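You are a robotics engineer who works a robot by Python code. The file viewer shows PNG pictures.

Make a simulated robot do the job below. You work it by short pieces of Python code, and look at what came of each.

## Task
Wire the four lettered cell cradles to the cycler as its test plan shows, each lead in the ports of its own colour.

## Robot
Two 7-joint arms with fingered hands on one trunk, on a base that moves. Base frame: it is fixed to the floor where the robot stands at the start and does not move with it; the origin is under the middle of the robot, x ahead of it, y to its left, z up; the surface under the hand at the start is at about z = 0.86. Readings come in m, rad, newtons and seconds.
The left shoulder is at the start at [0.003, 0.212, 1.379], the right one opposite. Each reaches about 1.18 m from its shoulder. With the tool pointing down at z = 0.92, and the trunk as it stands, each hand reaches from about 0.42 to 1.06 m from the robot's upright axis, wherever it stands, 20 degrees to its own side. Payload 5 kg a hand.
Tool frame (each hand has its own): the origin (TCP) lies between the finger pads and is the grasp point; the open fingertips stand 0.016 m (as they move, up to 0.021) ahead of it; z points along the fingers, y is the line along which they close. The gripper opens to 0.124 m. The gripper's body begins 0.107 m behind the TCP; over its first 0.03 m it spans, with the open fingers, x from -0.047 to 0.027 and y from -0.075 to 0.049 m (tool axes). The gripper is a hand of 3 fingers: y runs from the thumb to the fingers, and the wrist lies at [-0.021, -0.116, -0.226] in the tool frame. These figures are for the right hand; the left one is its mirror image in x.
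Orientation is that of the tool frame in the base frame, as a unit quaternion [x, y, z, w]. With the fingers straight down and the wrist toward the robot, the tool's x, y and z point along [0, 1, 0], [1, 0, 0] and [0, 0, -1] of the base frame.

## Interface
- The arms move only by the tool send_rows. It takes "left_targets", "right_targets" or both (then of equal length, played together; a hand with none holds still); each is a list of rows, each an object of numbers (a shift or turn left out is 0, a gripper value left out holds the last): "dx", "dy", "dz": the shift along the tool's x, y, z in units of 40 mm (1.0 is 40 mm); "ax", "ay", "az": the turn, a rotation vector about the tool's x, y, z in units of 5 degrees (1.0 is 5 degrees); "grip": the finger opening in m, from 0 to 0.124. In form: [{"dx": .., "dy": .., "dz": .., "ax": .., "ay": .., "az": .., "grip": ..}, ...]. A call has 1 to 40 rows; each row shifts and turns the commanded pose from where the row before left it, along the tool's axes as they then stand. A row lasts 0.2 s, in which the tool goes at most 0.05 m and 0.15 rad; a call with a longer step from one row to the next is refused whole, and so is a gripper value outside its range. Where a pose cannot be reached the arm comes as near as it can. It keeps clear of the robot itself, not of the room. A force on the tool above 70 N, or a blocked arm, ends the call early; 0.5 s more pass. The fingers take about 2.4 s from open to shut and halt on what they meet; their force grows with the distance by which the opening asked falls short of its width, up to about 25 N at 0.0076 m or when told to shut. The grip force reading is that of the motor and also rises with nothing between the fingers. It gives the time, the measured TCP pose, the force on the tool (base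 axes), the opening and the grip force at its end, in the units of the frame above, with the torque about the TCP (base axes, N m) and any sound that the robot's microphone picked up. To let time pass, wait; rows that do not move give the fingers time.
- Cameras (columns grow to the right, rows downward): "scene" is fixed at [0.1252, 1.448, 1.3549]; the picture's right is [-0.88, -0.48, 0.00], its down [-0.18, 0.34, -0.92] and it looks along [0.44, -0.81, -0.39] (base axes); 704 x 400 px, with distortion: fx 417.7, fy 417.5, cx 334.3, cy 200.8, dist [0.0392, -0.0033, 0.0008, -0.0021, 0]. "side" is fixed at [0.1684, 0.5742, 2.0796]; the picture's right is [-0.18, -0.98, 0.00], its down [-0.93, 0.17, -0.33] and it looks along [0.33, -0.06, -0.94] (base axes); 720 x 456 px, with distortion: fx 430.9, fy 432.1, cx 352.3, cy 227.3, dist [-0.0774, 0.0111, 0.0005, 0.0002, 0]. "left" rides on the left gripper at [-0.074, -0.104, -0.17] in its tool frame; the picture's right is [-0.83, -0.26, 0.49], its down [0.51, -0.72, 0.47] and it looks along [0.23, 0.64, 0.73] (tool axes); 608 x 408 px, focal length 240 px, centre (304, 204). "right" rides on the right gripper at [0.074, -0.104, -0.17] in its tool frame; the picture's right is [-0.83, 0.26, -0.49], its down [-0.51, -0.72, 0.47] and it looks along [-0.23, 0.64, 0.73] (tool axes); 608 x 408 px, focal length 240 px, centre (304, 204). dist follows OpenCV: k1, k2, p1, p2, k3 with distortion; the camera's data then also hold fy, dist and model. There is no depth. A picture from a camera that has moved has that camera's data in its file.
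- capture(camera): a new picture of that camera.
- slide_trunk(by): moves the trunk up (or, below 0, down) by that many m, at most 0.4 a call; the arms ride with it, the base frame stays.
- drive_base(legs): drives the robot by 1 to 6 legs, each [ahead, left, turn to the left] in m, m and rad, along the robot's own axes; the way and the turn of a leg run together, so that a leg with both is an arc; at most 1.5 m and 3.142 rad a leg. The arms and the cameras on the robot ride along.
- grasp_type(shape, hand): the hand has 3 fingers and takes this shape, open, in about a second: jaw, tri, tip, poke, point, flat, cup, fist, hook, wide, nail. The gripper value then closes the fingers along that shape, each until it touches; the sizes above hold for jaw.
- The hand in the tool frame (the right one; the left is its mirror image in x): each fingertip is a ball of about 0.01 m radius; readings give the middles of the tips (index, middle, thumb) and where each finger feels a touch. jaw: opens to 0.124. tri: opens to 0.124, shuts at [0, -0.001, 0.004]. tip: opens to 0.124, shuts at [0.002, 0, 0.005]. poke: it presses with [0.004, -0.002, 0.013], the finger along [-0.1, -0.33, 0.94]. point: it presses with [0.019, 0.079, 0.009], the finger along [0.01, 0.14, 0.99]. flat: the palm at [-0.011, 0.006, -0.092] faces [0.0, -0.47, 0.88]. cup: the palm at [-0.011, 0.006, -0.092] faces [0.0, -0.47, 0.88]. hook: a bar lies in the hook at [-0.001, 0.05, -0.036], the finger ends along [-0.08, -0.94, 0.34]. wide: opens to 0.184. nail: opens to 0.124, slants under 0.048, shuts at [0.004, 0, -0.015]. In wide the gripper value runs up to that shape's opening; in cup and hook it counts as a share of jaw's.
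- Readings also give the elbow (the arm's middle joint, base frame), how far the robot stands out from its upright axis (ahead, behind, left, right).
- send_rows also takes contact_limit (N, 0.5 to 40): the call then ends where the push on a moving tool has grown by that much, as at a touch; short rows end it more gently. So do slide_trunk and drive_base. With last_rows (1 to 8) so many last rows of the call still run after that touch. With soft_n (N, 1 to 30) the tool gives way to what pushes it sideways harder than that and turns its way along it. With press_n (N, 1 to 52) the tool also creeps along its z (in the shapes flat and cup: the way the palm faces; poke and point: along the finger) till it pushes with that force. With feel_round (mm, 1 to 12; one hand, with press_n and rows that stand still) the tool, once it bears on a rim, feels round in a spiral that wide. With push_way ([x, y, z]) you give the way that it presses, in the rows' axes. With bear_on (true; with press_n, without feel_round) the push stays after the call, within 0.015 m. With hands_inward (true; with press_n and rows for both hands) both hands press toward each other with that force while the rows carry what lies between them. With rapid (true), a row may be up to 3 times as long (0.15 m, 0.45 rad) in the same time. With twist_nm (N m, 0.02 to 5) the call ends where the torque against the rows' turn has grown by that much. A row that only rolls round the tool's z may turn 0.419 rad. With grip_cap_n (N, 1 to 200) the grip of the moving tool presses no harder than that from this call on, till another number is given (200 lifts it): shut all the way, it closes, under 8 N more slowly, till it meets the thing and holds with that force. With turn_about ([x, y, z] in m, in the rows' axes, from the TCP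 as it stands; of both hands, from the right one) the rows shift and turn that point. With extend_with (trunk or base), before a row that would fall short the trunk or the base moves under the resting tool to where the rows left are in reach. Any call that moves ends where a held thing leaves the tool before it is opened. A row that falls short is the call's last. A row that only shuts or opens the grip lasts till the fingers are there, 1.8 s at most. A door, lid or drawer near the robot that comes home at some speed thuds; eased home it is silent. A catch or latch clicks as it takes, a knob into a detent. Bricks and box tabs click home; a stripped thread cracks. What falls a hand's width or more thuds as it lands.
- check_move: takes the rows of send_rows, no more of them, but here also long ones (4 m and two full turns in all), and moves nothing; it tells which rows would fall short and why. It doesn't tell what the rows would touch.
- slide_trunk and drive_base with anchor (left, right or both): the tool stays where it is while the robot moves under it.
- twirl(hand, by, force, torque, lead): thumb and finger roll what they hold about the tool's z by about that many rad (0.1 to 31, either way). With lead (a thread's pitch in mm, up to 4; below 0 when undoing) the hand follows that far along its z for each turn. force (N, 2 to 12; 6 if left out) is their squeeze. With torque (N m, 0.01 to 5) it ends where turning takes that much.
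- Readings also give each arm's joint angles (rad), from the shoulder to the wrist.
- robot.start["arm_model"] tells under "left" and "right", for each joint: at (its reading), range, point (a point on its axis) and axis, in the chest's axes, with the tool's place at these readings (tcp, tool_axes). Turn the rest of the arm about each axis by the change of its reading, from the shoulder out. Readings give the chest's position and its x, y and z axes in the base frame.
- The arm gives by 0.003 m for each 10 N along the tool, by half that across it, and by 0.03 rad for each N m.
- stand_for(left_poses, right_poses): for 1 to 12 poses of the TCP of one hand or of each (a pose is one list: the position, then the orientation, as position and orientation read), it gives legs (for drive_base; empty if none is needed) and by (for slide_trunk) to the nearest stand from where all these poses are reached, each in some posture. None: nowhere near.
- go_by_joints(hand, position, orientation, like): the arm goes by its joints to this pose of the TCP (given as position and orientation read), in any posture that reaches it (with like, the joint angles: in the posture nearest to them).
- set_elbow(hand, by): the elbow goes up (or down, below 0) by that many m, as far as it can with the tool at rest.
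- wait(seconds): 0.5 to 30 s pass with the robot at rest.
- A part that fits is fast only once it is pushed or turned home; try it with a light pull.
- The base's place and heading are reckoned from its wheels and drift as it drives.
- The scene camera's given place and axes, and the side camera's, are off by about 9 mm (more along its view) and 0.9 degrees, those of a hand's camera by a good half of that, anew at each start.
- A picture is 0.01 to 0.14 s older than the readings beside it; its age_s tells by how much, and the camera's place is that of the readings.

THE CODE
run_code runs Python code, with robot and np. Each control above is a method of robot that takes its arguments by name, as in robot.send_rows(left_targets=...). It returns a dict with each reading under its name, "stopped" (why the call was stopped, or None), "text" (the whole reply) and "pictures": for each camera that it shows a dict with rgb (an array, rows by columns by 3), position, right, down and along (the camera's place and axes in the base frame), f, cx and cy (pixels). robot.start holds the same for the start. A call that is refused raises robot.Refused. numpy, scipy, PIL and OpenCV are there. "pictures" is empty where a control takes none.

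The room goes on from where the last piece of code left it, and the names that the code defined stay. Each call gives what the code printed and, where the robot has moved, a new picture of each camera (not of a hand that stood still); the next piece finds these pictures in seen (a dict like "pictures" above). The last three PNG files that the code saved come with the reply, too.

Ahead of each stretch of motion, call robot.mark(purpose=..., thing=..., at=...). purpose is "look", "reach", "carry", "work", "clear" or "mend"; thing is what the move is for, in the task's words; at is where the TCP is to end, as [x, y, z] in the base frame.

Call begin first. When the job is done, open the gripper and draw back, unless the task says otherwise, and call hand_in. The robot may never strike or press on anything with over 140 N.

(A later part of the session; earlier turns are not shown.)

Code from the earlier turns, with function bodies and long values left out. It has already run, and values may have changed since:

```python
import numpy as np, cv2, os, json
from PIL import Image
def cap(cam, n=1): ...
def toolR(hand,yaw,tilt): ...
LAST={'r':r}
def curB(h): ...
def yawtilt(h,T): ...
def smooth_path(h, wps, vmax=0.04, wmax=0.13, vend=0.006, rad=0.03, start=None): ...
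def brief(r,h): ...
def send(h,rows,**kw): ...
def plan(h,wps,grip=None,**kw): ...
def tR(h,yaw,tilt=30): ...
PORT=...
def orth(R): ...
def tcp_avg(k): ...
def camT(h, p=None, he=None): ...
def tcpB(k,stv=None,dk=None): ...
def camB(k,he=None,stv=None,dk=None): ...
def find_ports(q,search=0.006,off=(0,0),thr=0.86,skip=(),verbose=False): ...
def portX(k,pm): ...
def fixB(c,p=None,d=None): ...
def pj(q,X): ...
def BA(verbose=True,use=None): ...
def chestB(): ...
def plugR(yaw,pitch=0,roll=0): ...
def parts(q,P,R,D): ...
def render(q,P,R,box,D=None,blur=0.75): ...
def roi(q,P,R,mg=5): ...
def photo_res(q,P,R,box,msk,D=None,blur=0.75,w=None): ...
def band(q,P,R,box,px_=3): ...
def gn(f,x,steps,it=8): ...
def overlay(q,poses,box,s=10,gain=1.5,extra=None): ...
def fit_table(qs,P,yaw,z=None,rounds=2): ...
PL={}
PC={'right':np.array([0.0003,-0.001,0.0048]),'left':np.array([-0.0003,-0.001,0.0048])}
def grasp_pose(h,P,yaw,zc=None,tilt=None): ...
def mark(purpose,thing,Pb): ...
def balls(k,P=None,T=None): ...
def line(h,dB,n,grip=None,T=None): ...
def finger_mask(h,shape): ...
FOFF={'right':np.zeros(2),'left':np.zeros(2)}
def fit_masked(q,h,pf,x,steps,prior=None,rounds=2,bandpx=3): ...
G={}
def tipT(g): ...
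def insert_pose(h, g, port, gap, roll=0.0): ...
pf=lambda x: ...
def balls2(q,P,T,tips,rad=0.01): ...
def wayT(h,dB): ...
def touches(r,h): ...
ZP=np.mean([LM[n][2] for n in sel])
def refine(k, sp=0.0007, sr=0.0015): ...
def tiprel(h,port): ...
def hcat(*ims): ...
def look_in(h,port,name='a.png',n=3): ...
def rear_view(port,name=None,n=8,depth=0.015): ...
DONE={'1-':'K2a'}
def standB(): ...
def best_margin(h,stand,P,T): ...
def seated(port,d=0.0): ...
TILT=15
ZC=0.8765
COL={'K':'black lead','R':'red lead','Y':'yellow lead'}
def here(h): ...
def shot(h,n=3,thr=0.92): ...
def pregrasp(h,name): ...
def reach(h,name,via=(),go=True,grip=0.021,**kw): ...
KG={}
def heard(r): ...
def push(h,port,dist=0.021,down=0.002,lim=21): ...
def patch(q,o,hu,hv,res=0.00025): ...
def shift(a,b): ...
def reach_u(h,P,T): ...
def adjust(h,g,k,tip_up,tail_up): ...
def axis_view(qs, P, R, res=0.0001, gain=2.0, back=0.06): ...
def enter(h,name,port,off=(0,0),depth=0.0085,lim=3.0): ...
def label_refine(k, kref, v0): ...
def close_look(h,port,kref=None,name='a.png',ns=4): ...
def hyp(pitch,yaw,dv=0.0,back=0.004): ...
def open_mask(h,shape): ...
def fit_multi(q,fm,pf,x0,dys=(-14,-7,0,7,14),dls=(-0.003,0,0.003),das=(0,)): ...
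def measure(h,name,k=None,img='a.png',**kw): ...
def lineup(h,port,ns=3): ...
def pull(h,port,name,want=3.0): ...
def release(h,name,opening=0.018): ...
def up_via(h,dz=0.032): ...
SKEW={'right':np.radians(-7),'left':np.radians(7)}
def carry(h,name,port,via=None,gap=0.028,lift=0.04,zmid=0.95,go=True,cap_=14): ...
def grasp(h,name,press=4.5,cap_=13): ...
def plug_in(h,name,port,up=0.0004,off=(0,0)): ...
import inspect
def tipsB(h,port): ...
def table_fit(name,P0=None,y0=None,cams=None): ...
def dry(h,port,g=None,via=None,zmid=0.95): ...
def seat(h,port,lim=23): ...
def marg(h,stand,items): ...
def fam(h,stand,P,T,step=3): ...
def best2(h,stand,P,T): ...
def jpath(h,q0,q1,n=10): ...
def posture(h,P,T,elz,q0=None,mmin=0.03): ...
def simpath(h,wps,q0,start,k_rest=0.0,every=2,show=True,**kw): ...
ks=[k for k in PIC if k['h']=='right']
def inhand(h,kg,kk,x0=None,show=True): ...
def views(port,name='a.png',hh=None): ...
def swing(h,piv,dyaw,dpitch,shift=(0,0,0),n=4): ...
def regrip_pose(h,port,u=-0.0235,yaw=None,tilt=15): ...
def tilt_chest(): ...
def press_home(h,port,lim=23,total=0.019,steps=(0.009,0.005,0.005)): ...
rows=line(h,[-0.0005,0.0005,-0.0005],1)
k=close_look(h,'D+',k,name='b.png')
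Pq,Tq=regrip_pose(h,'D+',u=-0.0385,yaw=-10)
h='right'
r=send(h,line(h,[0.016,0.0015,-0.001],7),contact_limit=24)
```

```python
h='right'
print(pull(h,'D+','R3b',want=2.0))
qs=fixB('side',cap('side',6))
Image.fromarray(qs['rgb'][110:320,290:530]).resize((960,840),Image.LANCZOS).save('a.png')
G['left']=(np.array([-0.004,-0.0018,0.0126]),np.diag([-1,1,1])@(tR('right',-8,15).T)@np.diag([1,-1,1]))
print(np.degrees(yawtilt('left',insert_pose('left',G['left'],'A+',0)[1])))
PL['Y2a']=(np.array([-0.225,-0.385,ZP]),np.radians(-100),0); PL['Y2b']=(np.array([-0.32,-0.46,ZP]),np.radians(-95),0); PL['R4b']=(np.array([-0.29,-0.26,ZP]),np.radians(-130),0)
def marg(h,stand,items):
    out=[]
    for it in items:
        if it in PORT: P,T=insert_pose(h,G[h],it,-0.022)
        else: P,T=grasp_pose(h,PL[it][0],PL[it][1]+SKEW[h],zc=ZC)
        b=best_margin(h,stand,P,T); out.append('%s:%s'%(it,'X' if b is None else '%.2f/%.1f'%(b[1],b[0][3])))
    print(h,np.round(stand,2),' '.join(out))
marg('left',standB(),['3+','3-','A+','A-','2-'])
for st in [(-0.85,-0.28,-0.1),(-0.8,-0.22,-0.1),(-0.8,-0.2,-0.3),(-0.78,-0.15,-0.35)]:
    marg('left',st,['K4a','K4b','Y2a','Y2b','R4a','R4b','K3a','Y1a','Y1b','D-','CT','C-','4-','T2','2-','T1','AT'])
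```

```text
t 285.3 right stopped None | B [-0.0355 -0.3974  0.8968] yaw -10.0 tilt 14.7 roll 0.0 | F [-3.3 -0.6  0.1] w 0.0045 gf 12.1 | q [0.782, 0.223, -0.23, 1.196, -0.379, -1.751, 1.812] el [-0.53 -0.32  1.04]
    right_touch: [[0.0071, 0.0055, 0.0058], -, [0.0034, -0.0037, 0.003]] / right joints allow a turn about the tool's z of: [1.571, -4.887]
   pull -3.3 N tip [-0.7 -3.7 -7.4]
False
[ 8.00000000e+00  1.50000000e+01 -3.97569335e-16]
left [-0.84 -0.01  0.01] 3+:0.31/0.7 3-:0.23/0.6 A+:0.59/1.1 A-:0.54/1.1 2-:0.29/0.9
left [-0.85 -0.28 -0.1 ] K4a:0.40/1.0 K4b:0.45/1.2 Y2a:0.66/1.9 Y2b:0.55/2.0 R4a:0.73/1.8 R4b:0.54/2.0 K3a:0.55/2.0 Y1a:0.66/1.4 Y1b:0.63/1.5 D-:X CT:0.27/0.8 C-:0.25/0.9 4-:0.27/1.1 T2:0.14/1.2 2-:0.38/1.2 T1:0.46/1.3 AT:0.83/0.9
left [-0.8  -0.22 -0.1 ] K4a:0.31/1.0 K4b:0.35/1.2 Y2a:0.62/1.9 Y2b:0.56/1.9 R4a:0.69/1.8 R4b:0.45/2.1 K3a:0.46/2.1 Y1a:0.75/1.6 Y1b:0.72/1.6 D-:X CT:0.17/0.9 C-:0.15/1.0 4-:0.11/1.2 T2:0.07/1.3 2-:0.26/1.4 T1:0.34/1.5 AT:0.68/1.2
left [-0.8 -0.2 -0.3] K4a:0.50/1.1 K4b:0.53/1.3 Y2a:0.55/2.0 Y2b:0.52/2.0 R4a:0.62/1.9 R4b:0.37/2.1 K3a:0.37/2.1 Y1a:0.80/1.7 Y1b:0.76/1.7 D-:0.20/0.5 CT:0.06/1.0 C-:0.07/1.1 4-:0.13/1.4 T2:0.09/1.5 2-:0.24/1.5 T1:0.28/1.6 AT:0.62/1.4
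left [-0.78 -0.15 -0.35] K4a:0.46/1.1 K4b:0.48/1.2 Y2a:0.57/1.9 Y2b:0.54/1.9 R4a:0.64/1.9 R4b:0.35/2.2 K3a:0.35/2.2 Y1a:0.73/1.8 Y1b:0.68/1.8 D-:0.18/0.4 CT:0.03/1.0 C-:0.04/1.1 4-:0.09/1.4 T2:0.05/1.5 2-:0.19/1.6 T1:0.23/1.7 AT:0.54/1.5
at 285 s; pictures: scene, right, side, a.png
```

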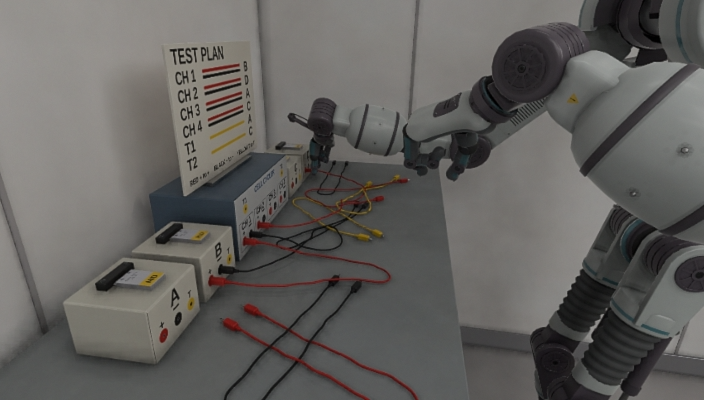

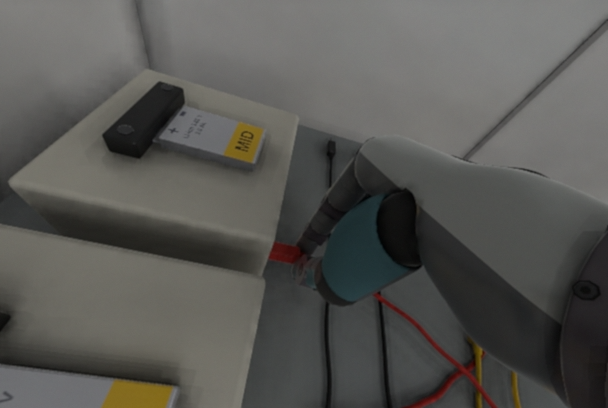

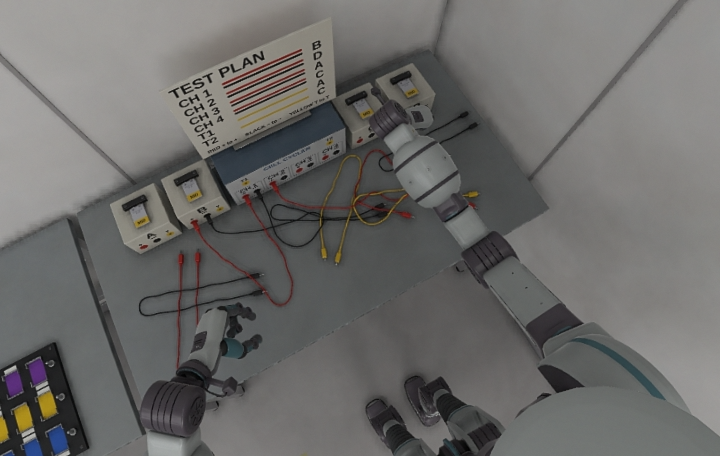

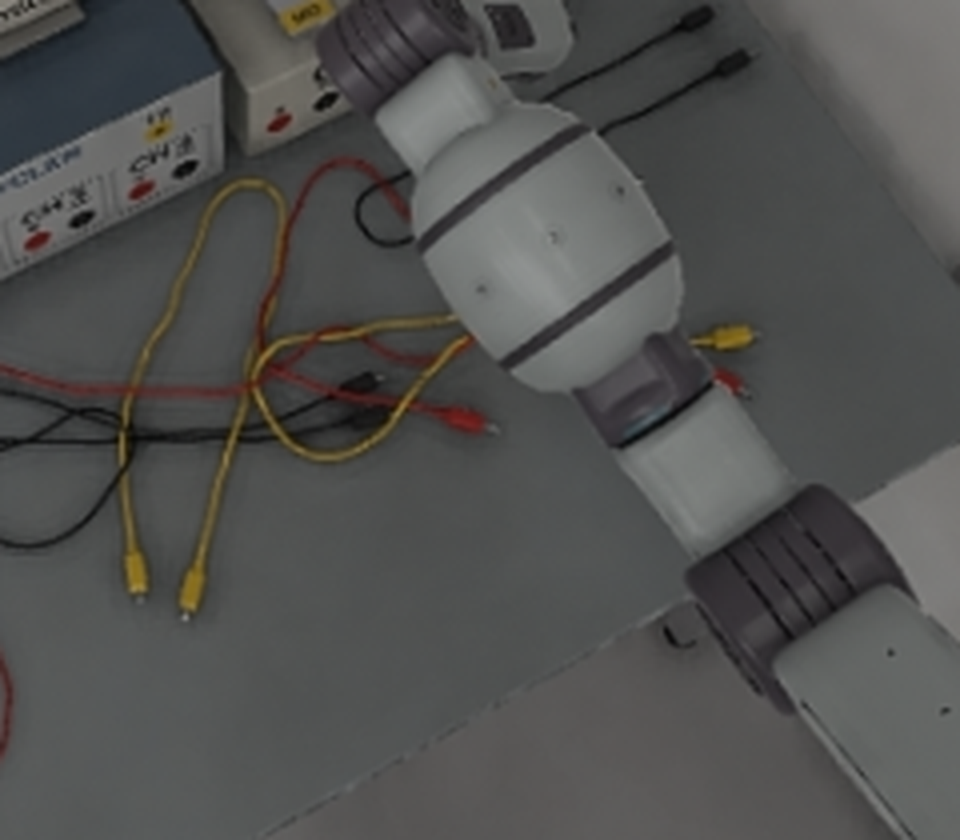

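```python
h='right'
print(pull(h,'D+','R3b',want=3.0))
def marg(h,stand,items,roll=0):
    out=[]
    for it in items:
        if it in PORT:
            b1=best_margin(h,stand,*insert_pose(h,G[h],it,-0.022,np.radians(roll))); P,T=insert_pose(h,G[h],it,0.035,np.radians(roll)); b2=best_margin(h,stand,P+[0,0,0.02],T)
            out.append('%s:%s'%(it,'X' if b1 is None or b2 is None else '%.2f/%.1f'%(min(b1[1],b2[1]),b1[0][3])))
        else:
            b=best_margin(h,stand,*grasp_pose(h,PL[it][0],PL[it][1]+SKEW[h],zc=ZC)); out.append('%s:%s'%(it,'X' if b is None else '%.2f/%.1f'%(b[1],b[0][3])))
    print(h,np.round(stand,2),roll,' '.join(out))
for st in [(-0.86,-0.27,-0.1),(-0.86,-0.22,-0.15)]:
    for ro in(0,-12,-24,12):
        marg('left',st,['D-','CT','C+','4-','T2','AT'],ro)
    marg('left',st,['K4a','K4b'])
```

```text
t 286.2 right stopped None | B [-0.0376 -0.3977  0.8973] yaw -9.9 tilt 14.9 roll 0.1 | F [3.3 0.  0.3] w 0.0045 gf 11.9 | q [0.775, 0.223, -0.229, 1.206, -0.377, -1.752, 1.81] el [-0.53 -0.32  1.03]
    right_touch: [[0.0049, 0.0041, 0.004], -, [0.0033, -0.004, 0.0024]] / right joints allow a turn about the tool's z of: [1.571, -4.887]
   pull 3.3 N tip [-2.8 -3.9 -6.8]
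True
left [-0.86 -0.27 -0.1 ] 0 D-:X CT:0.04/0.7 C+:0.08/0.9 4-:0.12/1.0 T2:0.09/1.2 AT:0.74/0.8
left [-0.86 -0.27 -0.1 ] -12 D-:0.14/0.3 CT:0.18/0.9 C+:0.19/1.0 4-:0.23/1.1 T2:0.10/1.2 AT:0.72/0.8
left [-0.86 -0.27 -0.1 ] -24 D-:0.24/0.7 CT:0.23/1.0 C+:0.25/1.1 4-:0.32/1.2 T2:0.08/1.3 AT:0.53/0.6
left [-0.86 -0.27 -0.1 ] 12 D-:X CT:0.04/0.2 C+:0.07/0.7 4-:0.12/0.9 T2:0.08/1.1 AT:0.66/0.9
left [-0.86 -0.27 -0.1 ] 0 K4a:0.36/1.0 K4b:0.42/1.1
left [-0.86 -0.22 -0.15] 0 D-:X CT:0.04/0.5 C+:0.06/0.8 4-:0.10/1.0 T2:0.07/1.1 AT:0.66/1.0
left [-0.86 -0.22 -0.15] -12 D-:X CT:0.17/0.8 C+:0.17/1.0 4-:0.19/1.1 T2:0.08/1.2 AT:0.78/0.9
left [-0.86 -0.22 -0.15] -24 D-:0.24/0.5 CT:0.21/0.9 C+:0.23/1.1 4-:0.27/1.2 T2:0.06/1.3 AT:0.79/0.8
left [-0.86 -0.22 -0.15] 12 D-:X CT:X C+:0.05/0.6 4-:0.09/0.9 T2:0.06/1.0 AT:0.61/1.0
left [-0.86 -0.22 -0.15] 0 K4a:0.30/0.8 K4b:0.36/1.0
at 286 s; pictures: scene, side
```

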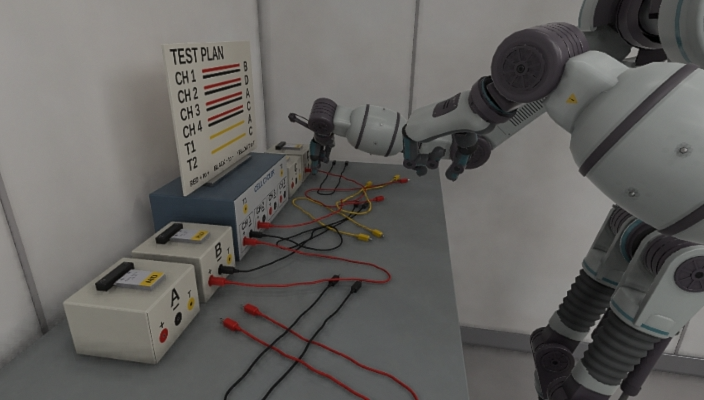

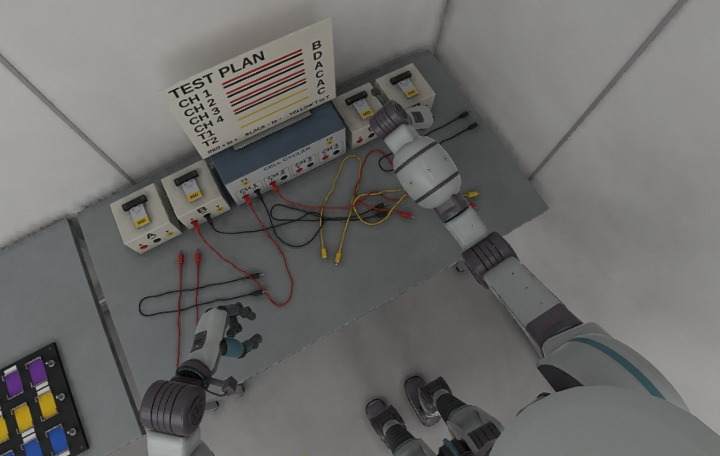

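```python
h='right'
wps=up_via(h)+[(np.array([-0.30,-0.37,0.96]),tR(h,10,35)),(np.array([-0.545,-0.34,0.915]),tR(h,25,55)),(np.array([-0.60,-0.29,0.72]),tR(h,25,45))]
o=simpath(h,wps,LAST['r']['right_joint angles'],curB(h),0,rad=0.025)
rows=plan(h,wps,rad=0.025); c=robot.check_move(right_targets=rows); print(len(rows),c['text'])
ps,_,_=smooth_path(h,wps,rad=0.025); print([p[0].round(2).tolist() for p in ps])
```

```text
[ 0.74  0.25 -0.22  1.35 -0.37 -1.82  1.77] [-0.54 -0.33  1.02] 0.19
    [ 0.54  0.31 -0.19  1.69 -0.33 -1.83  1.74] [-0.62 -0.36  0.98] 0.18
    [ 0.32  0.37 -0.15  1.98 -0.3  -1.77  1.74] [-0.71 -0.39  0.95] 0.24
    [ 0.08  0.43 -0.09  2.23 -0.27 -1.65  1.77] [-0.82 -0.41  0.94] 0.29
    [-0.2   0.46 -0.02  2.39 -0.26 -1.43  1.85] [-0.94 -0.43  0.96] 0.12
    [-0.52  0.46  0.06  2.48 -0.33 -1.12  1.97] [-1.06 -0.43  1.01] 0.04
    [-0.81  0.38  0.13  2.48 -0.46 -0.73  2.1 ] [-1.17 -0.4   1.09] 0.03
    [-0.89  0.26  0.12  2.39 -0.61 -0.53  2.14] [-1.21 -0.35  1.1 ] 0.12
    [-0.86  0.17  0.07  2.26 -0.72 -0.46  2.13] [-1.21 -0.3   1.09] 0.25
    [-0.83  0.1   0.06  2.16 -0.8  -0.41  2.14] [-1.2  -0.27  1.07] 0.32
    [-0.82  0.06  0.06  2.11 -0.84 -0.38  2.14] [-1.2  -0.25  1.07] 0.33
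22 every row is in reach
right fingertips at the last pose, as now bent (base frame): [[0.312, 0.194, 0.72], [0.257, 0.159, 0.764], [0.295, 0.205, 0.72]]
[[-0.04, -0.4, 0.91], [-0.05, -0.4, 0.93], [-0.09, -0.39, 0.93], [-0.12, -0.39, 0.94], [-0.16, -0.38, 0.94], [-0.2, -0.38, 0.95], [-0.24, -0.38, 0.95], [-0.28, -0.37, 0.96], [-0.32, -0.37, 0.96], [-0.36, -0.36, 0.95], [-0.4, -0.36, 0.94], [-0.44, -0.35, 0.93], [-0.48, -0.35, 0.93], [-0.52, -0.34, 0.92], [-0.55, -0.34, 0.9], [-0.56, -0.33, 0.87], [-0.57, -0.32, 0.83], [-0.58, -0.31, 0.8], [-0.59, -0.3, 0.77], [-0.59, -0.3, 0.74], [-0.6, -0.29, 0.73], [-0.6, -0.29, 0.72]]
at 286 s; pictures: scene, side
```

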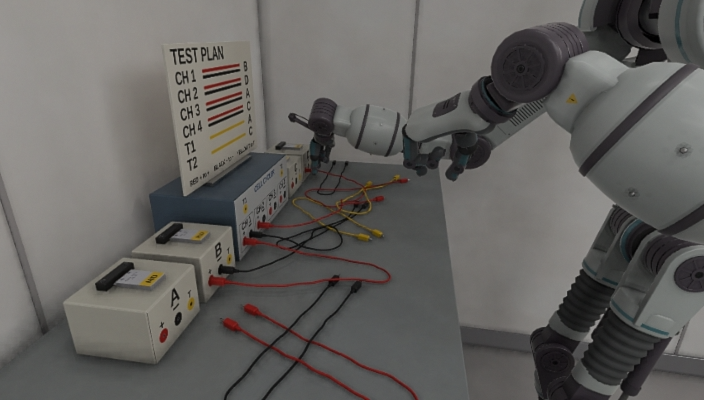

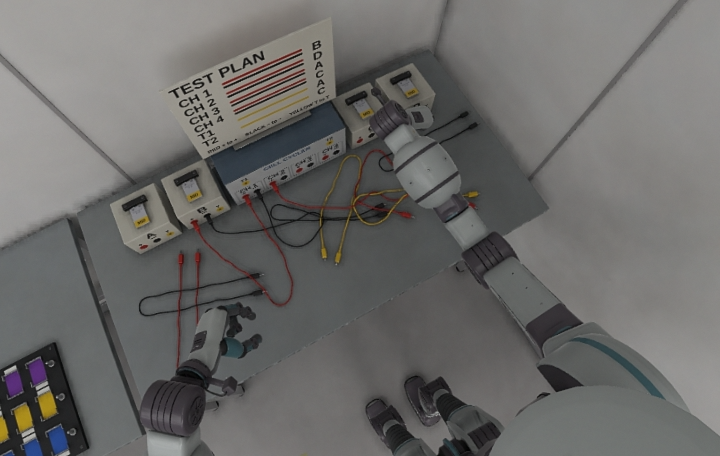

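```python
release('right','R3b',0.018)
h='right'
wps=up_via(h)+[(np.array([-0.30,-0.37,0.96]),tR(h,10,35)),(np.array([-0.545,-0.33,0.915]),tR(h,20,55)),(np.array([-0.60,-0.265,0.72]),tR(h,15,45))]
rowsR=plan(h,wps,rad=0.025)
h='left'; SKEW['left']=np.radians(9); SKEW['right']=np.radians(-9)
Pp_,Tg,Pg=pregrasp(h,'R1a')
wl=[(Pp_+[-0.01,0,0.04],Tg),(Pp_,Tg)]
rowsL=plan(h,wl,grip=0.021,rad=0.025,vmax=0.026,wmax=0.085); print(len(rowsR),len(rowsL))
n=max(len(rowsR),len(rowsL)); rowsL=[{}]*(n-len(rowsL))+rowsL; rowsR=rowsR+[{}]*(n-len(rowsR))
o=simpath(h,wl,LAST['r']['left_joint angles'],curB(h),0,rad=0.025,every=4)
c=robot.check_move(left_targets=rowsL,right_targets=rowsR); print(c['text'])
if c['text'].startswith('every row'):
    mark('reach',COL['R'],Pg); r=robot.send_rows(left_targets=rowsL,right_targets=rowsR); LAST['r']=r; brief(r,'left'); brief(r,'right'); print(r['stands out'],tilt_chest())
    k=shot('left',4,thr=0.9); print(list(k['obs']))
    kr=ks[56]; a=overlay(camB(kr),[],(250,215,350,315),7,gain=1.6); b=overlay(camB(k),[],(258,215,358,315),7,gain=1.6)[:,::-1]
    Image.fromarray(hcat(a,b)).save('b.png')
```

```text
t 287.3 right stopped None | B [-0.0381 -0.398   0.8989] yaw -9.9 tilt 14.8 roll 0.1 | F [ 1.   0.6 -0.3] w 0.0187 gf 0.1 | q [0.775, 0.225, -0.229, 1.21, -0.377, -1.756, 1.808] el [-0.53 -0.32  1.03]
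    right joints allow a turn about the tool's z of: [1.571, -4.887]
23 22
    [-0.03  0.95  0.28  2.4   1.27 -1.27  0.64] [-0.85  0.6   1.11] 0.12
    [ 0.12  0.9   0.07  2.31  0.85 -1.34  1.  ] [-0.81  0.58  1.08] 0.21
    [ 0.35  0.75 -0.17  2.1   0.41 -1.55  1.31] [-0.73  0.53  1.04] 0.41
    [ 0.57  0.57 -0.32  1.75  0.05 -1.71  1.55] [-0.63  0.46  1.03] 0.30
    [ 0.61  0.51 -0.36  1.57 -0.03 -1.65  1.62] [-0.61  0.43  1.02] 0.35
every row is in reach
left fingertips at the last pose, as now bent (base frame): [[0.555, 1.05, 0.907], [0.529, 1.019, 0.963], [0.56, 1.0, 0.908]]
right fingertips at the last pose, as now bent (base frame): [[0.308, 0.208, 0.716], [0.251, 0.198, 0.75], [0.284, 0.239, 0.716]]
t 293.2 left stopped None | B [-0.0913  0.4092  0.911 ] yaw -13.0 tilt 15.3 roll 0.1 | F [0.5 0.5 0.8] w 0.0192 gf 0.0 | q [0.616, 0.506, -0.363, 1.538, -0.035, -1.63, 1.623] el [-0.61  0.42  1.03]
    left joints allow a turn about the tool's z of: [4.538, -2.443] / right joints allow a turn about the tool's z of: [0.0, -4.538]
t 293.2 right stopped None | B [-0.6003 -0.2657  0.7171] yaw 15.4 tilt 45.1 roll -0.5 | F [ 0.5  0.  -0.2] w 0.0188 gf 0.1 | q [-0.764, 0.22, -0.199, 2.098, -1.101, -0.789, 2.529] el [-1.18 -0.32  1.05]
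    left joints allow a turn about the tool's z of: [4.538, -2.443] / right joints allow a turn about the tool's z of: [0.0, -4.538]
[0.78, 0.423, 0.522, 0.383] 0.10582069740839928
   refine n=3 [ 0.  -0.4  0.7  0.7  0.9  0.9] rms px 0.07
['A+', 'A-', 'AT']
at 293 s; pictures: scene, right, left, side, b.png
```

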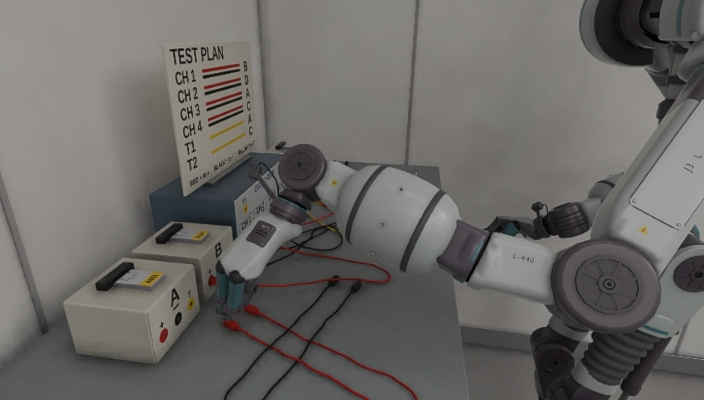

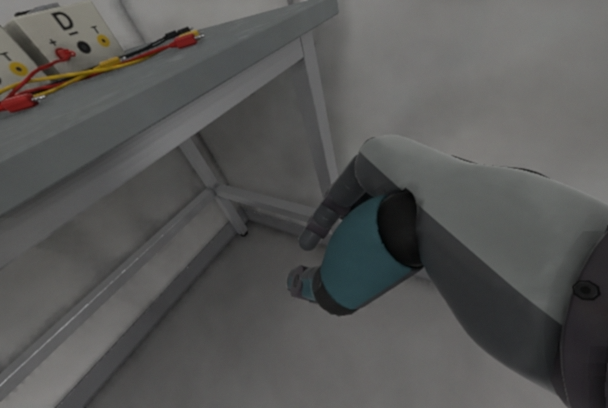

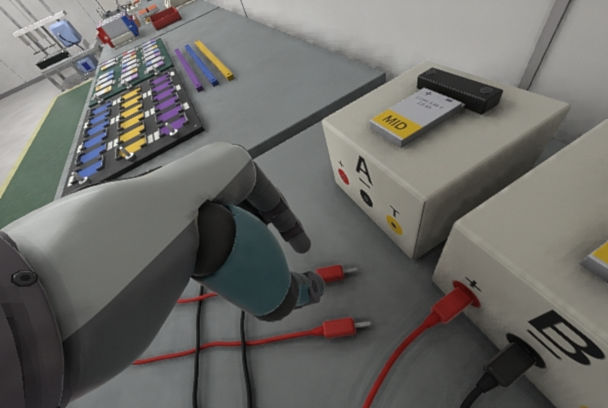

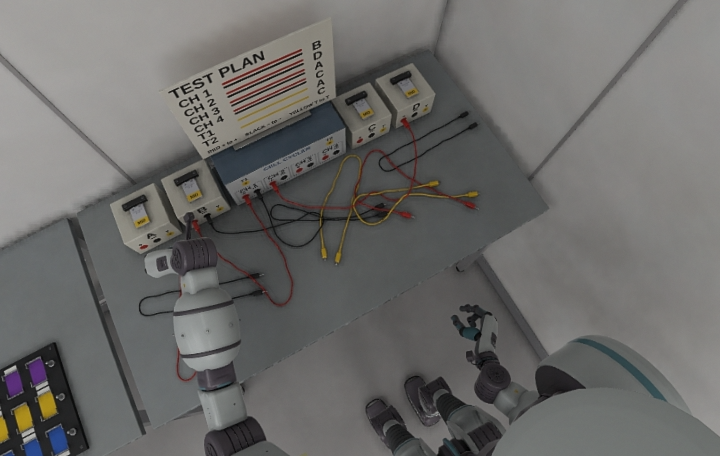

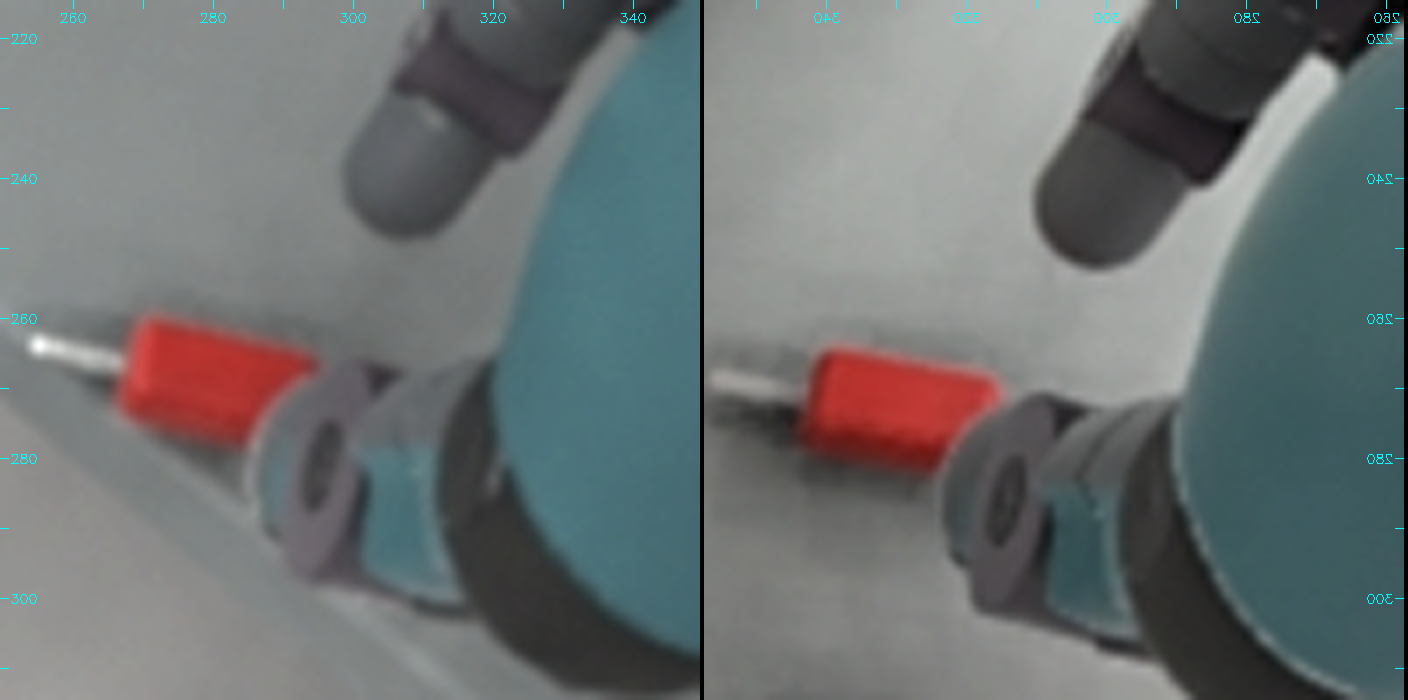

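```python
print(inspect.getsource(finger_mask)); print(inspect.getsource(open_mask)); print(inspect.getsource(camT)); print(FOFF,PC)
BA()
for X in([0.0015,0.0195,0.0055],[0.0005,-0.02,0.003],[0.004,-0.002,0.0126]):
    a=pj(camT('right'),np.array(X))[0]; b=pj(camT('left'),np.array(X)*[-1,1,1])[0]; print(a.round(1),(608-1-b[0]).round(1),b[1].round(1),'diff',(607-b[0]-a[0]).round(1),(b[1]-a[1]).round(1))
A_=kr['p']['rgb'].astype(np.float32).mean(-1); B_=k['p']['rgb'].astype(np.float32).mean(-1)[:,::-1].copy()
def gm(I): I=cv2.GaussianBlur(I,(0,0),0.8); return np.hypot(cv2.Sobel(I,cv2.CV_32F,1,0),cv2.Sobel(I,cv2.CV_32F,0,1))
for (x0,y0,x1,y1) in((296,228,324,252),(288,272,318,304),(355,135,420,200),(380,200,425,270)):
    cc=cv2.matchTemplate(gm(B_)[y0-10:y1+10,x0-10:x1+10],gm(A_)[y0:y1,x0:x1],cv2.TM_CCOEFF_NORMED); j,i=np.unravel_index(np.argmax(cc),cc.shape)
    di=0.5*(cc[j,i-1]-cc[j,i+1])/(cc[j,i-1]-2*cc[j,i]+cc[j,i+1]); dj=0.5*(cc[j-1,i]-cc[j+1,i])/(cc[j-1,i]-2*cc[j,i]+cc[j+1,i]); print((x0,y0),round(i+di-10,2),round(j+dj-10,2),cc.max().round(2))
```

```text
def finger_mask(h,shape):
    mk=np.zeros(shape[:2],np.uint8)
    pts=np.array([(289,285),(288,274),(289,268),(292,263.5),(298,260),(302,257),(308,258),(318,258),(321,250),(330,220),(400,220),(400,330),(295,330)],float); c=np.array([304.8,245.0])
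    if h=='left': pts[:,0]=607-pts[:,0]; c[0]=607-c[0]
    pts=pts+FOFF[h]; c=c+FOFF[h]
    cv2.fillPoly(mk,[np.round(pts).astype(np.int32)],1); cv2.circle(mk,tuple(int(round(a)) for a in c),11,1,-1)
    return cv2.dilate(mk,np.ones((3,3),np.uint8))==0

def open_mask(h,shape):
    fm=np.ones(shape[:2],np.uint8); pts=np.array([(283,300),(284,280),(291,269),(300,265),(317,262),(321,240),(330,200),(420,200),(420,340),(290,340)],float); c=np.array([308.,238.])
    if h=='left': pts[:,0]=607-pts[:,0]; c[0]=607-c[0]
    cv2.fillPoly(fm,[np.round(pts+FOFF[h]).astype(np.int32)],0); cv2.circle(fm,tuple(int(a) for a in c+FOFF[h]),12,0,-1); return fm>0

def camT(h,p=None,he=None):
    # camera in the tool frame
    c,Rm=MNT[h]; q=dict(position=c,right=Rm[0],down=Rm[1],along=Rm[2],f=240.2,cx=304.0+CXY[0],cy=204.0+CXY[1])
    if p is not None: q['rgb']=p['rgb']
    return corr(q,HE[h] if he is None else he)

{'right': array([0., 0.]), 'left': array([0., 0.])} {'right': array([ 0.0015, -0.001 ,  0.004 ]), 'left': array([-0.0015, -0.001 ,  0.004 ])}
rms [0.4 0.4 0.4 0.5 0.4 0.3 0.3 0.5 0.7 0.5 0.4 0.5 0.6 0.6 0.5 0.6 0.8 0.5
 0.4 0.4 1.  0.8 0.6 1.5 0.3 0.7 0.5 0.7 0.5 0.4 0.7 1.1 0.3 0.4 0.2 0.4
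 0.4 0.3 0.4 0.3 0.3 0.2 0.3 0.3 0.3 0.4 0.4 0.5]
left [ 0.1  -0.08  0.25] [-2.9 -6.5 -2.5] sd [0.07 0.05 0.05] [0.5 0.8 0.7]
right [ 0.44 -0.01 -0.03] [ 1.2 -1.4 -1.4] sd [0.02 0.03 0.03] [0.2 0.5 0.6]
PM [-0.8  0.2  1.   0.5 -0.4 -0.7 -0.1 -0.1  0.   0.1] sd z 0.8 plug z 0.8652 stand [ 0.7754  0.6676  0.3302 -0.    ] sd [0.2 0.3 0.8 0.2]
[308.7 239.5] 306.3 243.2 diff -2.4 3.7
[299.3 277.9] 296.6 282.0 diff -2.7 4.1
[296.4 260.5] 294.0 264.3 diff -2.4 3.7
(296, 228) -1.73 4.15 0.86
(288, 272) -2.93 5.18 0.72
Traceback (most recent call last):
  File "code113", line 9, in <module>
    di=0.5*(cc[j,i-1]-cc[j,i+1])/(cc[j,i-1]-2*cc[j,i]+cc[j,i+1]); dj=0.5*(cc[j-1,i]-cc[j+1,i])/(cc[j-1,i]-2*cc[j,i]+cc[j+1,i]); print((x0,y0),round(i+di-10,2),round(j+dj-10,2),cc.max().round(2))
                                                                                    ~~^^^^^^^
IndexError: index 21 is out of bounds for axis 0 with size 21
at 293 s; pictures: none, as the robot has not moved
```

```python
h='left'; FOFF['left']=np.array([2.3,4.5])
k['obs']=find_ports(camB(k),thr=0.9,skip=DONE); refine(k)
measure(h,'R1a',k=k)
dry(h,'A+',via=[])
```

```text
refine n=3 [ 0.  -0.1  0.3  0.2  0.3  0.3] rms px 0.04
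    R1a [-0.075   0.4038  0.8655] yaw -31.9 rms 8.4 moved [ 1.6 -1.2  0. ] -10.0
11 every row is in reach
left fingertips at the last pose, as now bent (base frame): [[0.604, 1.142, 0.898], [0.588, 1.107, 0.954], [0.621, 1.104, 0.898]]
at 293 s; pictures: scene, side, a.png
```

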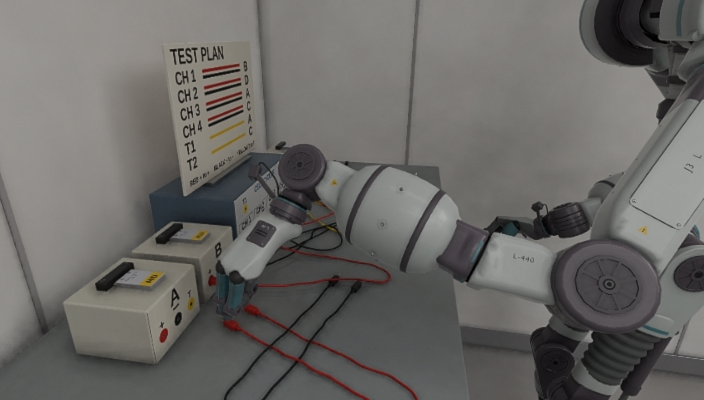

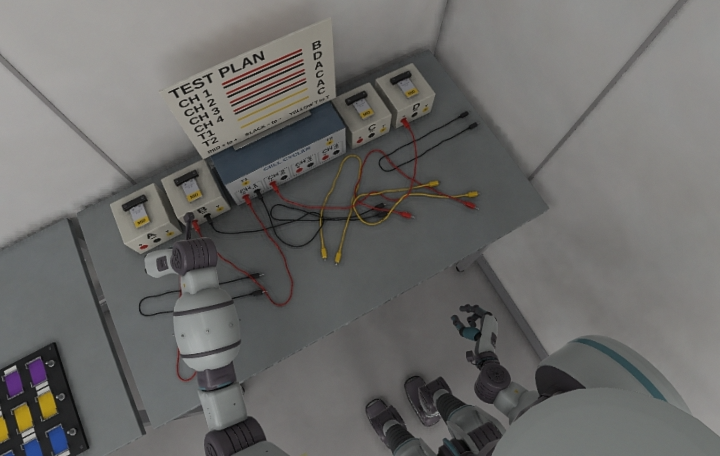

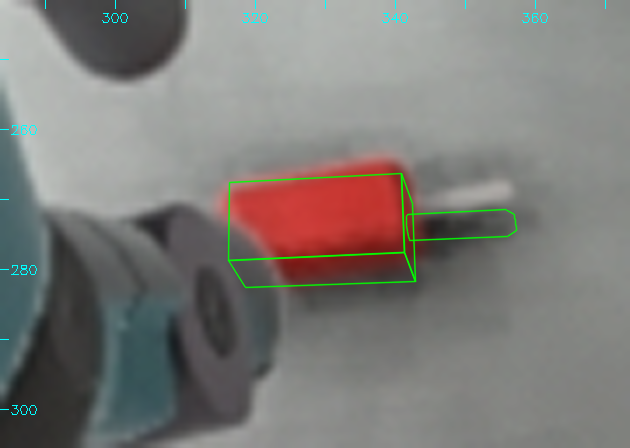

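```python
def nopin(q,P,R,shape,wpx=15):
    a=pj(q,P+R[:,0]*0.0125)[0]; b=pj(q,P+R[:,0]*0.034)[0]; e=(b-a)/np.linalg.norm(b-a); n=np.array([-e[1],e[0]]); a=a+e*1.0
    pts=np.array([a+n*4,b+n*wpx/2+e*3,b-n*wpx/2+e*3,a-n*4]); m=np.ones(shape[:2],np.uint8); cv2.fillPoly(m,[np.round(pts).astype(np.int32)],0); return m>0
def chroma(q):
    I=q['rgb'].astype(np.float32); m=I.mean(-1,keepdims=True); q2=dict(q); q2['rgb']=(I-m)/(m+25)*120+128; return q2
def measure(h,name,k=None,img='a.png',P0=None,**kw):
    k=k or shot(h); q=camB(k); P,y=PL[name][:2] if P0 is None else P0; pf=lambda x:(np.r_[x[:2],ZP],plugR(x[2])); fm=open_mask(h,q['rgb'].shape)
    q1=q if name[0]=='K' else chroma(q)
    x,rm=fit_multi(q1,fm&nopin(q,P,plugR(y),q['rgb'].shape,20),pf,np.r_[P[:2],y],das=(-0.003,0,0.003),**kw)
    x,rm=fit_multi(q1,fm&nopin(q,*pf(x),q['rgb'].shape),pf,x,dys=(0,),dls=(0,))
    PL[name]=(np.r_[x[:2],ZP],x[2],rm)
    print('   ',name,PL[name][0].round(4),'yaw %.1f'%np.degrees(x[2]),'rms %.1f'%rm,'moved',((PL[name][0]-P)*1e3).round(1),'%.1f'%np.degrees(x[2]-y))
    c=pj(q,PL[name][0])[0]
    if img: Image.fromarray(overlay(q,[(PL[name][0],plugR(x[2]))],(c[0]-45,c[1]-32,c[0]+45,c[1]+32),7,gain=1.7)).save(img)
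    return k
measure(h,'R1b',k=k,img='b.png'); _=measure(h,'R1a',k=k,P0=(np.array([-0.0766,0.405,ZP]),np.radians(-22)))
```

```text
R1b [-0.0943  0.3587  0.8655] yaw -23.2 rms 2.3 moved [1.9 0.3 0. ] -0.8
    R1a [-0.0745  0.4043  0.8655] yaw -23.7 rms 5.2 moved [ 2.1 -0.7  0. ] -1.7
at 293 s; pictures: b.png, a.png
```

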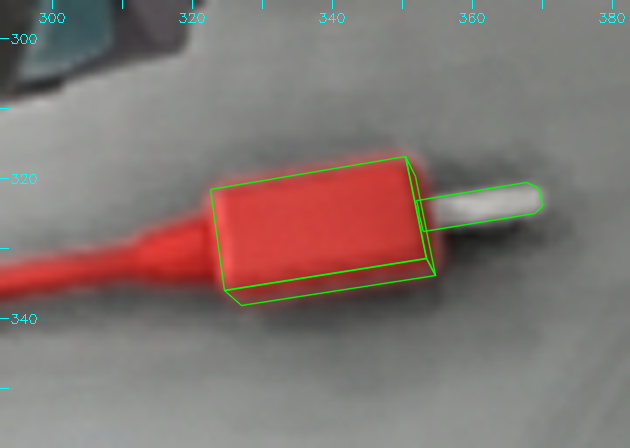

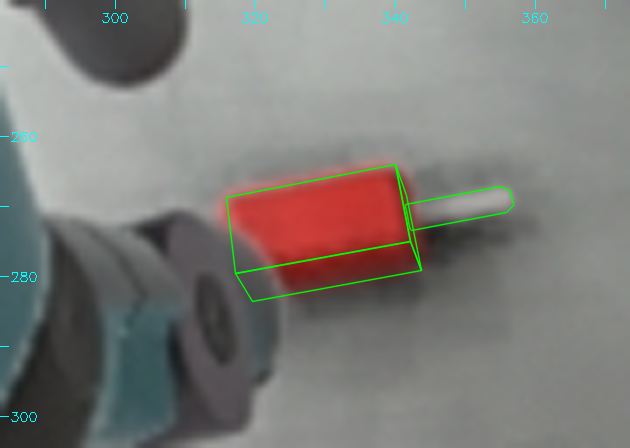

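```python
def inhand_body(h,name,kg):
    Pg_,Tg_=tcpB(kg); q=camT(h,kg['p']); P,y=PL[name][:2]
    pf=lambda x:(Tg_.T@(np.r_[x[:2],ZP]-Pg_),Tg_.T@plugR(x[2])); fm=finger_mask(h,q['rgb'].shape); q1=q if name[0]=='K' else chroma(q); x=np.r_[P[:2],y]
    x,rm=fit_multi(q1,fm&nopin(q,*pf(x),q['rgb'].shape,18),pf,x,dys=(-6,0,6),dls=(-0.002,0,0.002))
    g=pf(x); print('   in hand',g[0].round(4),'skew %.1f'%np.degrees(x[2]-yawtilt(h,Tg_)[0]),'tip',tipT(g).round(4),'rms %.1f'%rm,'tcp z %.4f'%Pg_[2],'chest %.4f'%tilt_chest())
    return g
def grasp(h,name,press=4.5,cap_=13):
    P,y=PL[name][:2]; Pg,Tg=grasp_pose(h,P,y+SKEW[h],zc=ZC-0.001)
    mark('reach',COL[name[0]],Pg+[0,0,-0.002])
    r=send(h,plan(h,[(Pg,Tg)],start=here(h),vmax=0.02,vend=0.004))
    r=send(h,line(h,[0,0,-0.002],1)+[{}]*3+[dict(grip=0.0)],press_n=press,push_way=wayT(h,[0,0,-1]),grip_cap_n=cap_); touches(r,h)
    KG[h]=shot(h,2); G[h]=inhand_body(h,name,KG[h]); return r[h+'_grasp_force']>7 and r[h+'_grip_width']>0.002
ROLL={'left':0.0,'right':0.0}
_insert_pose=insert_pose
def insert_pose(h,g,port,gap,roll=None):
    T=plugR(0,0,ROLL[h] if roll is None else roll)@g[1].T
    return PORT[port]+[-gap,0,0]-T@tipT(g),T
def lineup(h,port,ns=4):
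    k=shot(h,2,thr=0.9); SCp=cap('scene',ns); g0=G[h]; G[h]=inhand(h,KG[h],k); P_,T_=tcpB(k); g=G[h]; gB=(P_+T_@g[0],T_@g[1])
    print('   tip moved in hand',((tipT(g)-tipT(g0))*1e3).round(1),'tip-port',((P_+T_@tipT(g)-PORT[port])*1e3).round(1),list(k['obs']),'chest %.4f'%tilt_chest())
    bx=(225,230,322,280) if h=='right' else (287,234,384,284)
    ia=overlay(camB(k),[gB],bx,10,gain=2 if h=='right' else 1.5,extra=[PORT[port][None]]); Rv=plugR(*[f(gB[1][:,0]) for f in(lambda a:np.arctan2(a[1],a[0]),lambda a:np.arcsin(a[2]))]); ib=axis_view(fixB('scene',SCp),gB[0],Rv)
    W=max(ia.shape[1],ib.shape[1]); Image.fromarray(np.vstack([np.pad(i,((0,0),(0,W-i.shape[1]),(0,0))) for i in(ia,ib)])).save('a.png'); return k
def carry(h,name,port,via=None,gap=0.028,lift=0.04,zmid=0.95,go=True,cap_=14,last=(-0.01,0,0.025)):
    Pi,Ti=insert_pose(h,G[h],port,gap); Pc_,Tc_=here(h)
    if via is None:
        y0=yawtilt(h,Tc_)[0]; yi=yawtilt(h,Ti)[0]
        via=[(np.array([min((Pc_[0]+Pi[0])/2,-0.1),Pc_[1]*0.4+Pi[1]*0.6,max(zmid,Pi[2]+0.025)]),toolR(h,0.4*y0+0.6*yi,np.radians(TILT)))]
    rows=plan(h,[(Pc_+[0,0,lift],Tc_)]+list(via)+([(Pi+last,Ti)] if last is not None else [])+[(Pi,Ti)],start=(Pc_,Tc_),rad=0.022,wmax=0.125,vmax=0.035)
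    c=robot.check_move(**{h+'_targets':rows[:40]})
    if not c['text'].startswith('every row is in reach') or not go or len(rows)>40: print(len(rows),c['text']); return None
    mark('carry',COL[name[0]],Pi); r=send(h,rows,grip_cap_n=cap_); touches(r,h)
    if r['stopped']: return None
    return lineup(h,port)
h='left'
if grasp(h,'R1a'): k=carry(h,'R1a','A+',via=[],lift=0.03,last=(-0.012,-0.02,0.006))
```

```text
t 294.6 left stopped None | B [-0.081   0.4076  0.8805] yaw -14.5 tilt 14.8 roll -0.1 | F [-0.1 -0.7 -0.1] w 0.0192 gf 0.0 | q [0.614, 0.487, -0.374, 1.47, -0.04, -1.56, 1.611] el [-0.61  0.42  1.02]
    left joints allow a turn about the tool's z of: [1.745, -2.269]
t 296.1 left stopped None | B [-0.0825  0.4057  0.8781] yaw -14.6 tilt 14.8 roll -0.3 | F [-0.3 -2.1  6.7] w 0.0003 gf 5.6 | q [0.613, 0.485, -0.372, 1.466, -0.038, -1.555, 1.613] el [-0.61  0.42  1.02]
    left_touch: [[-0.0012, 0.0044, 0.0061], -, [0.0064, -0.0176, 0.013]] / left joints allow a turn about the tool's z of: [1.745, -2.269]
   tips [-0.0034, 0.012, 0.0055] [-0.0003, -0.0178, 0.0056] mid [0.0132, -0.0042, -0.0575] | tip z [np.float64(0.8736), np.float64(0.8729)] touch z [np.float64(0.8725), None, np.float64(0.864)]
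   refine n=3 [-0.  -0.1  0.3  0.4  0.1  0.3] rms px 0.06
   in hand [-0.0042 -0.0035  0.0142] skew -7.4 tip [-0.0306 -0.007   0.0212] rms 2.8 tcp z 0.8782 chest 0.1049
at 296 s; pictures: scene, left, side
```

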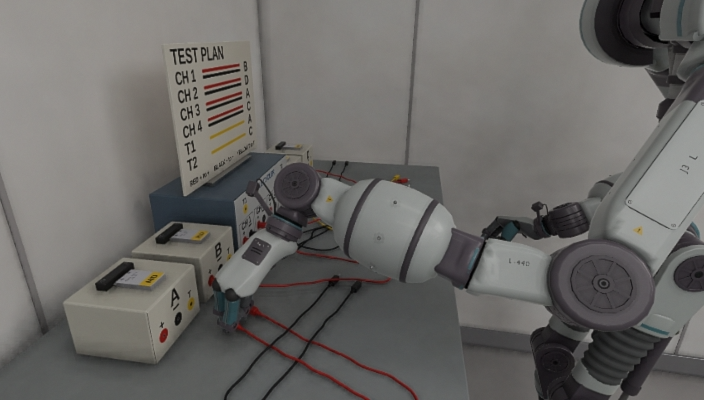

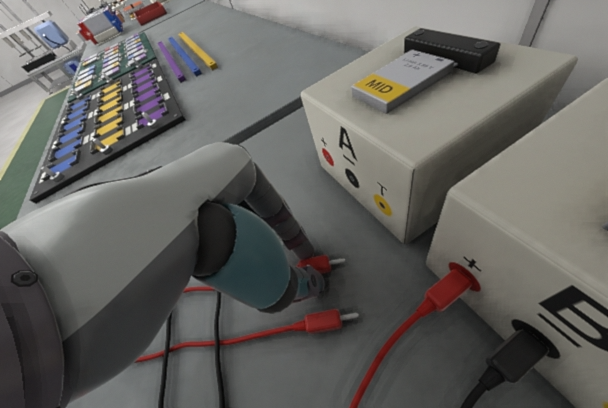

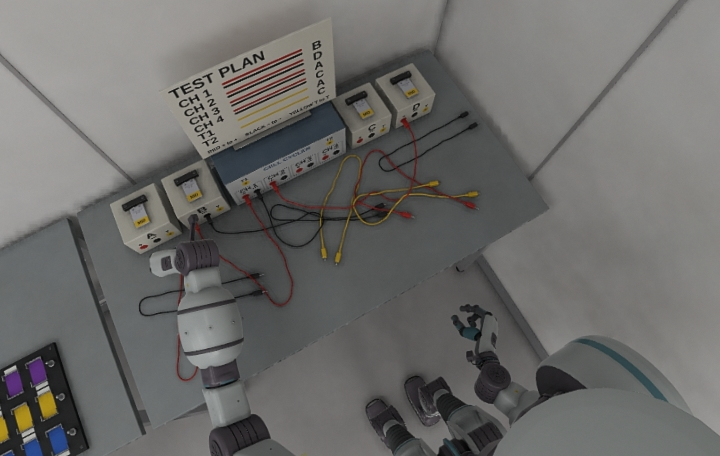

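```python
h='left'
r=send(h,line(h,[0,0,0.0015],1)+[dict(grip=0.0),{},{}],grip_cap_n=13); touches(r,h)
KG[h]=shot(h,3); G[h]=inhand_body(h,'R1a',KG[h])
P_,T_=tcpB(KG[h]); g=G[h]
Image.fromarray(overlay(camB(KG[h]),[(P_+T_@g[0],T_@g[1])],(280,235,350,290),12,gain=1.5)).save('a.png')
```

```text
t 297.4 left stopped None | B [-0.0806  0.4092  0.882 ] yaw -14.6 tilt 15.3 roll -0.2 | F [ 0.8 -0.2  0. ] w 0.0054 gf 6.2 | q [0.614, 0.487, -0.368, 1.471, -0.04, -1.557, 1.611] el [-0.61  0.41  1.02]
    left_touch: [[-0.0025, 0.004, 0.0053], -, [-0.0011, -0.0083, 0.0037]] / left joints allow a turn about the tool's z of: [1.745, -2.269]
   tips [-0.0026, 0.0119, 0.0047] [-0.0006, -0.0178, 0.0045] mid [0.0127, -0.0034, -0.0689] | tip z [np.float64(0.8781), np.float64(0.8779)] touch z [np.float64(0.8775), None, np.float64(0.8788)]
   refine n=3 [ 0.1 -0.   0.   0.6 -0.2  0.2] rms px 0.08
   in hand [-0.0025  0.0002  0.0187] skew -10.8 tip [-0.0285 -0.0049  0.0259] rms 2.3 tcp z 0.8829 chest 0.1059
at 297 s; pictures: scene, right, left, side, a.png
```

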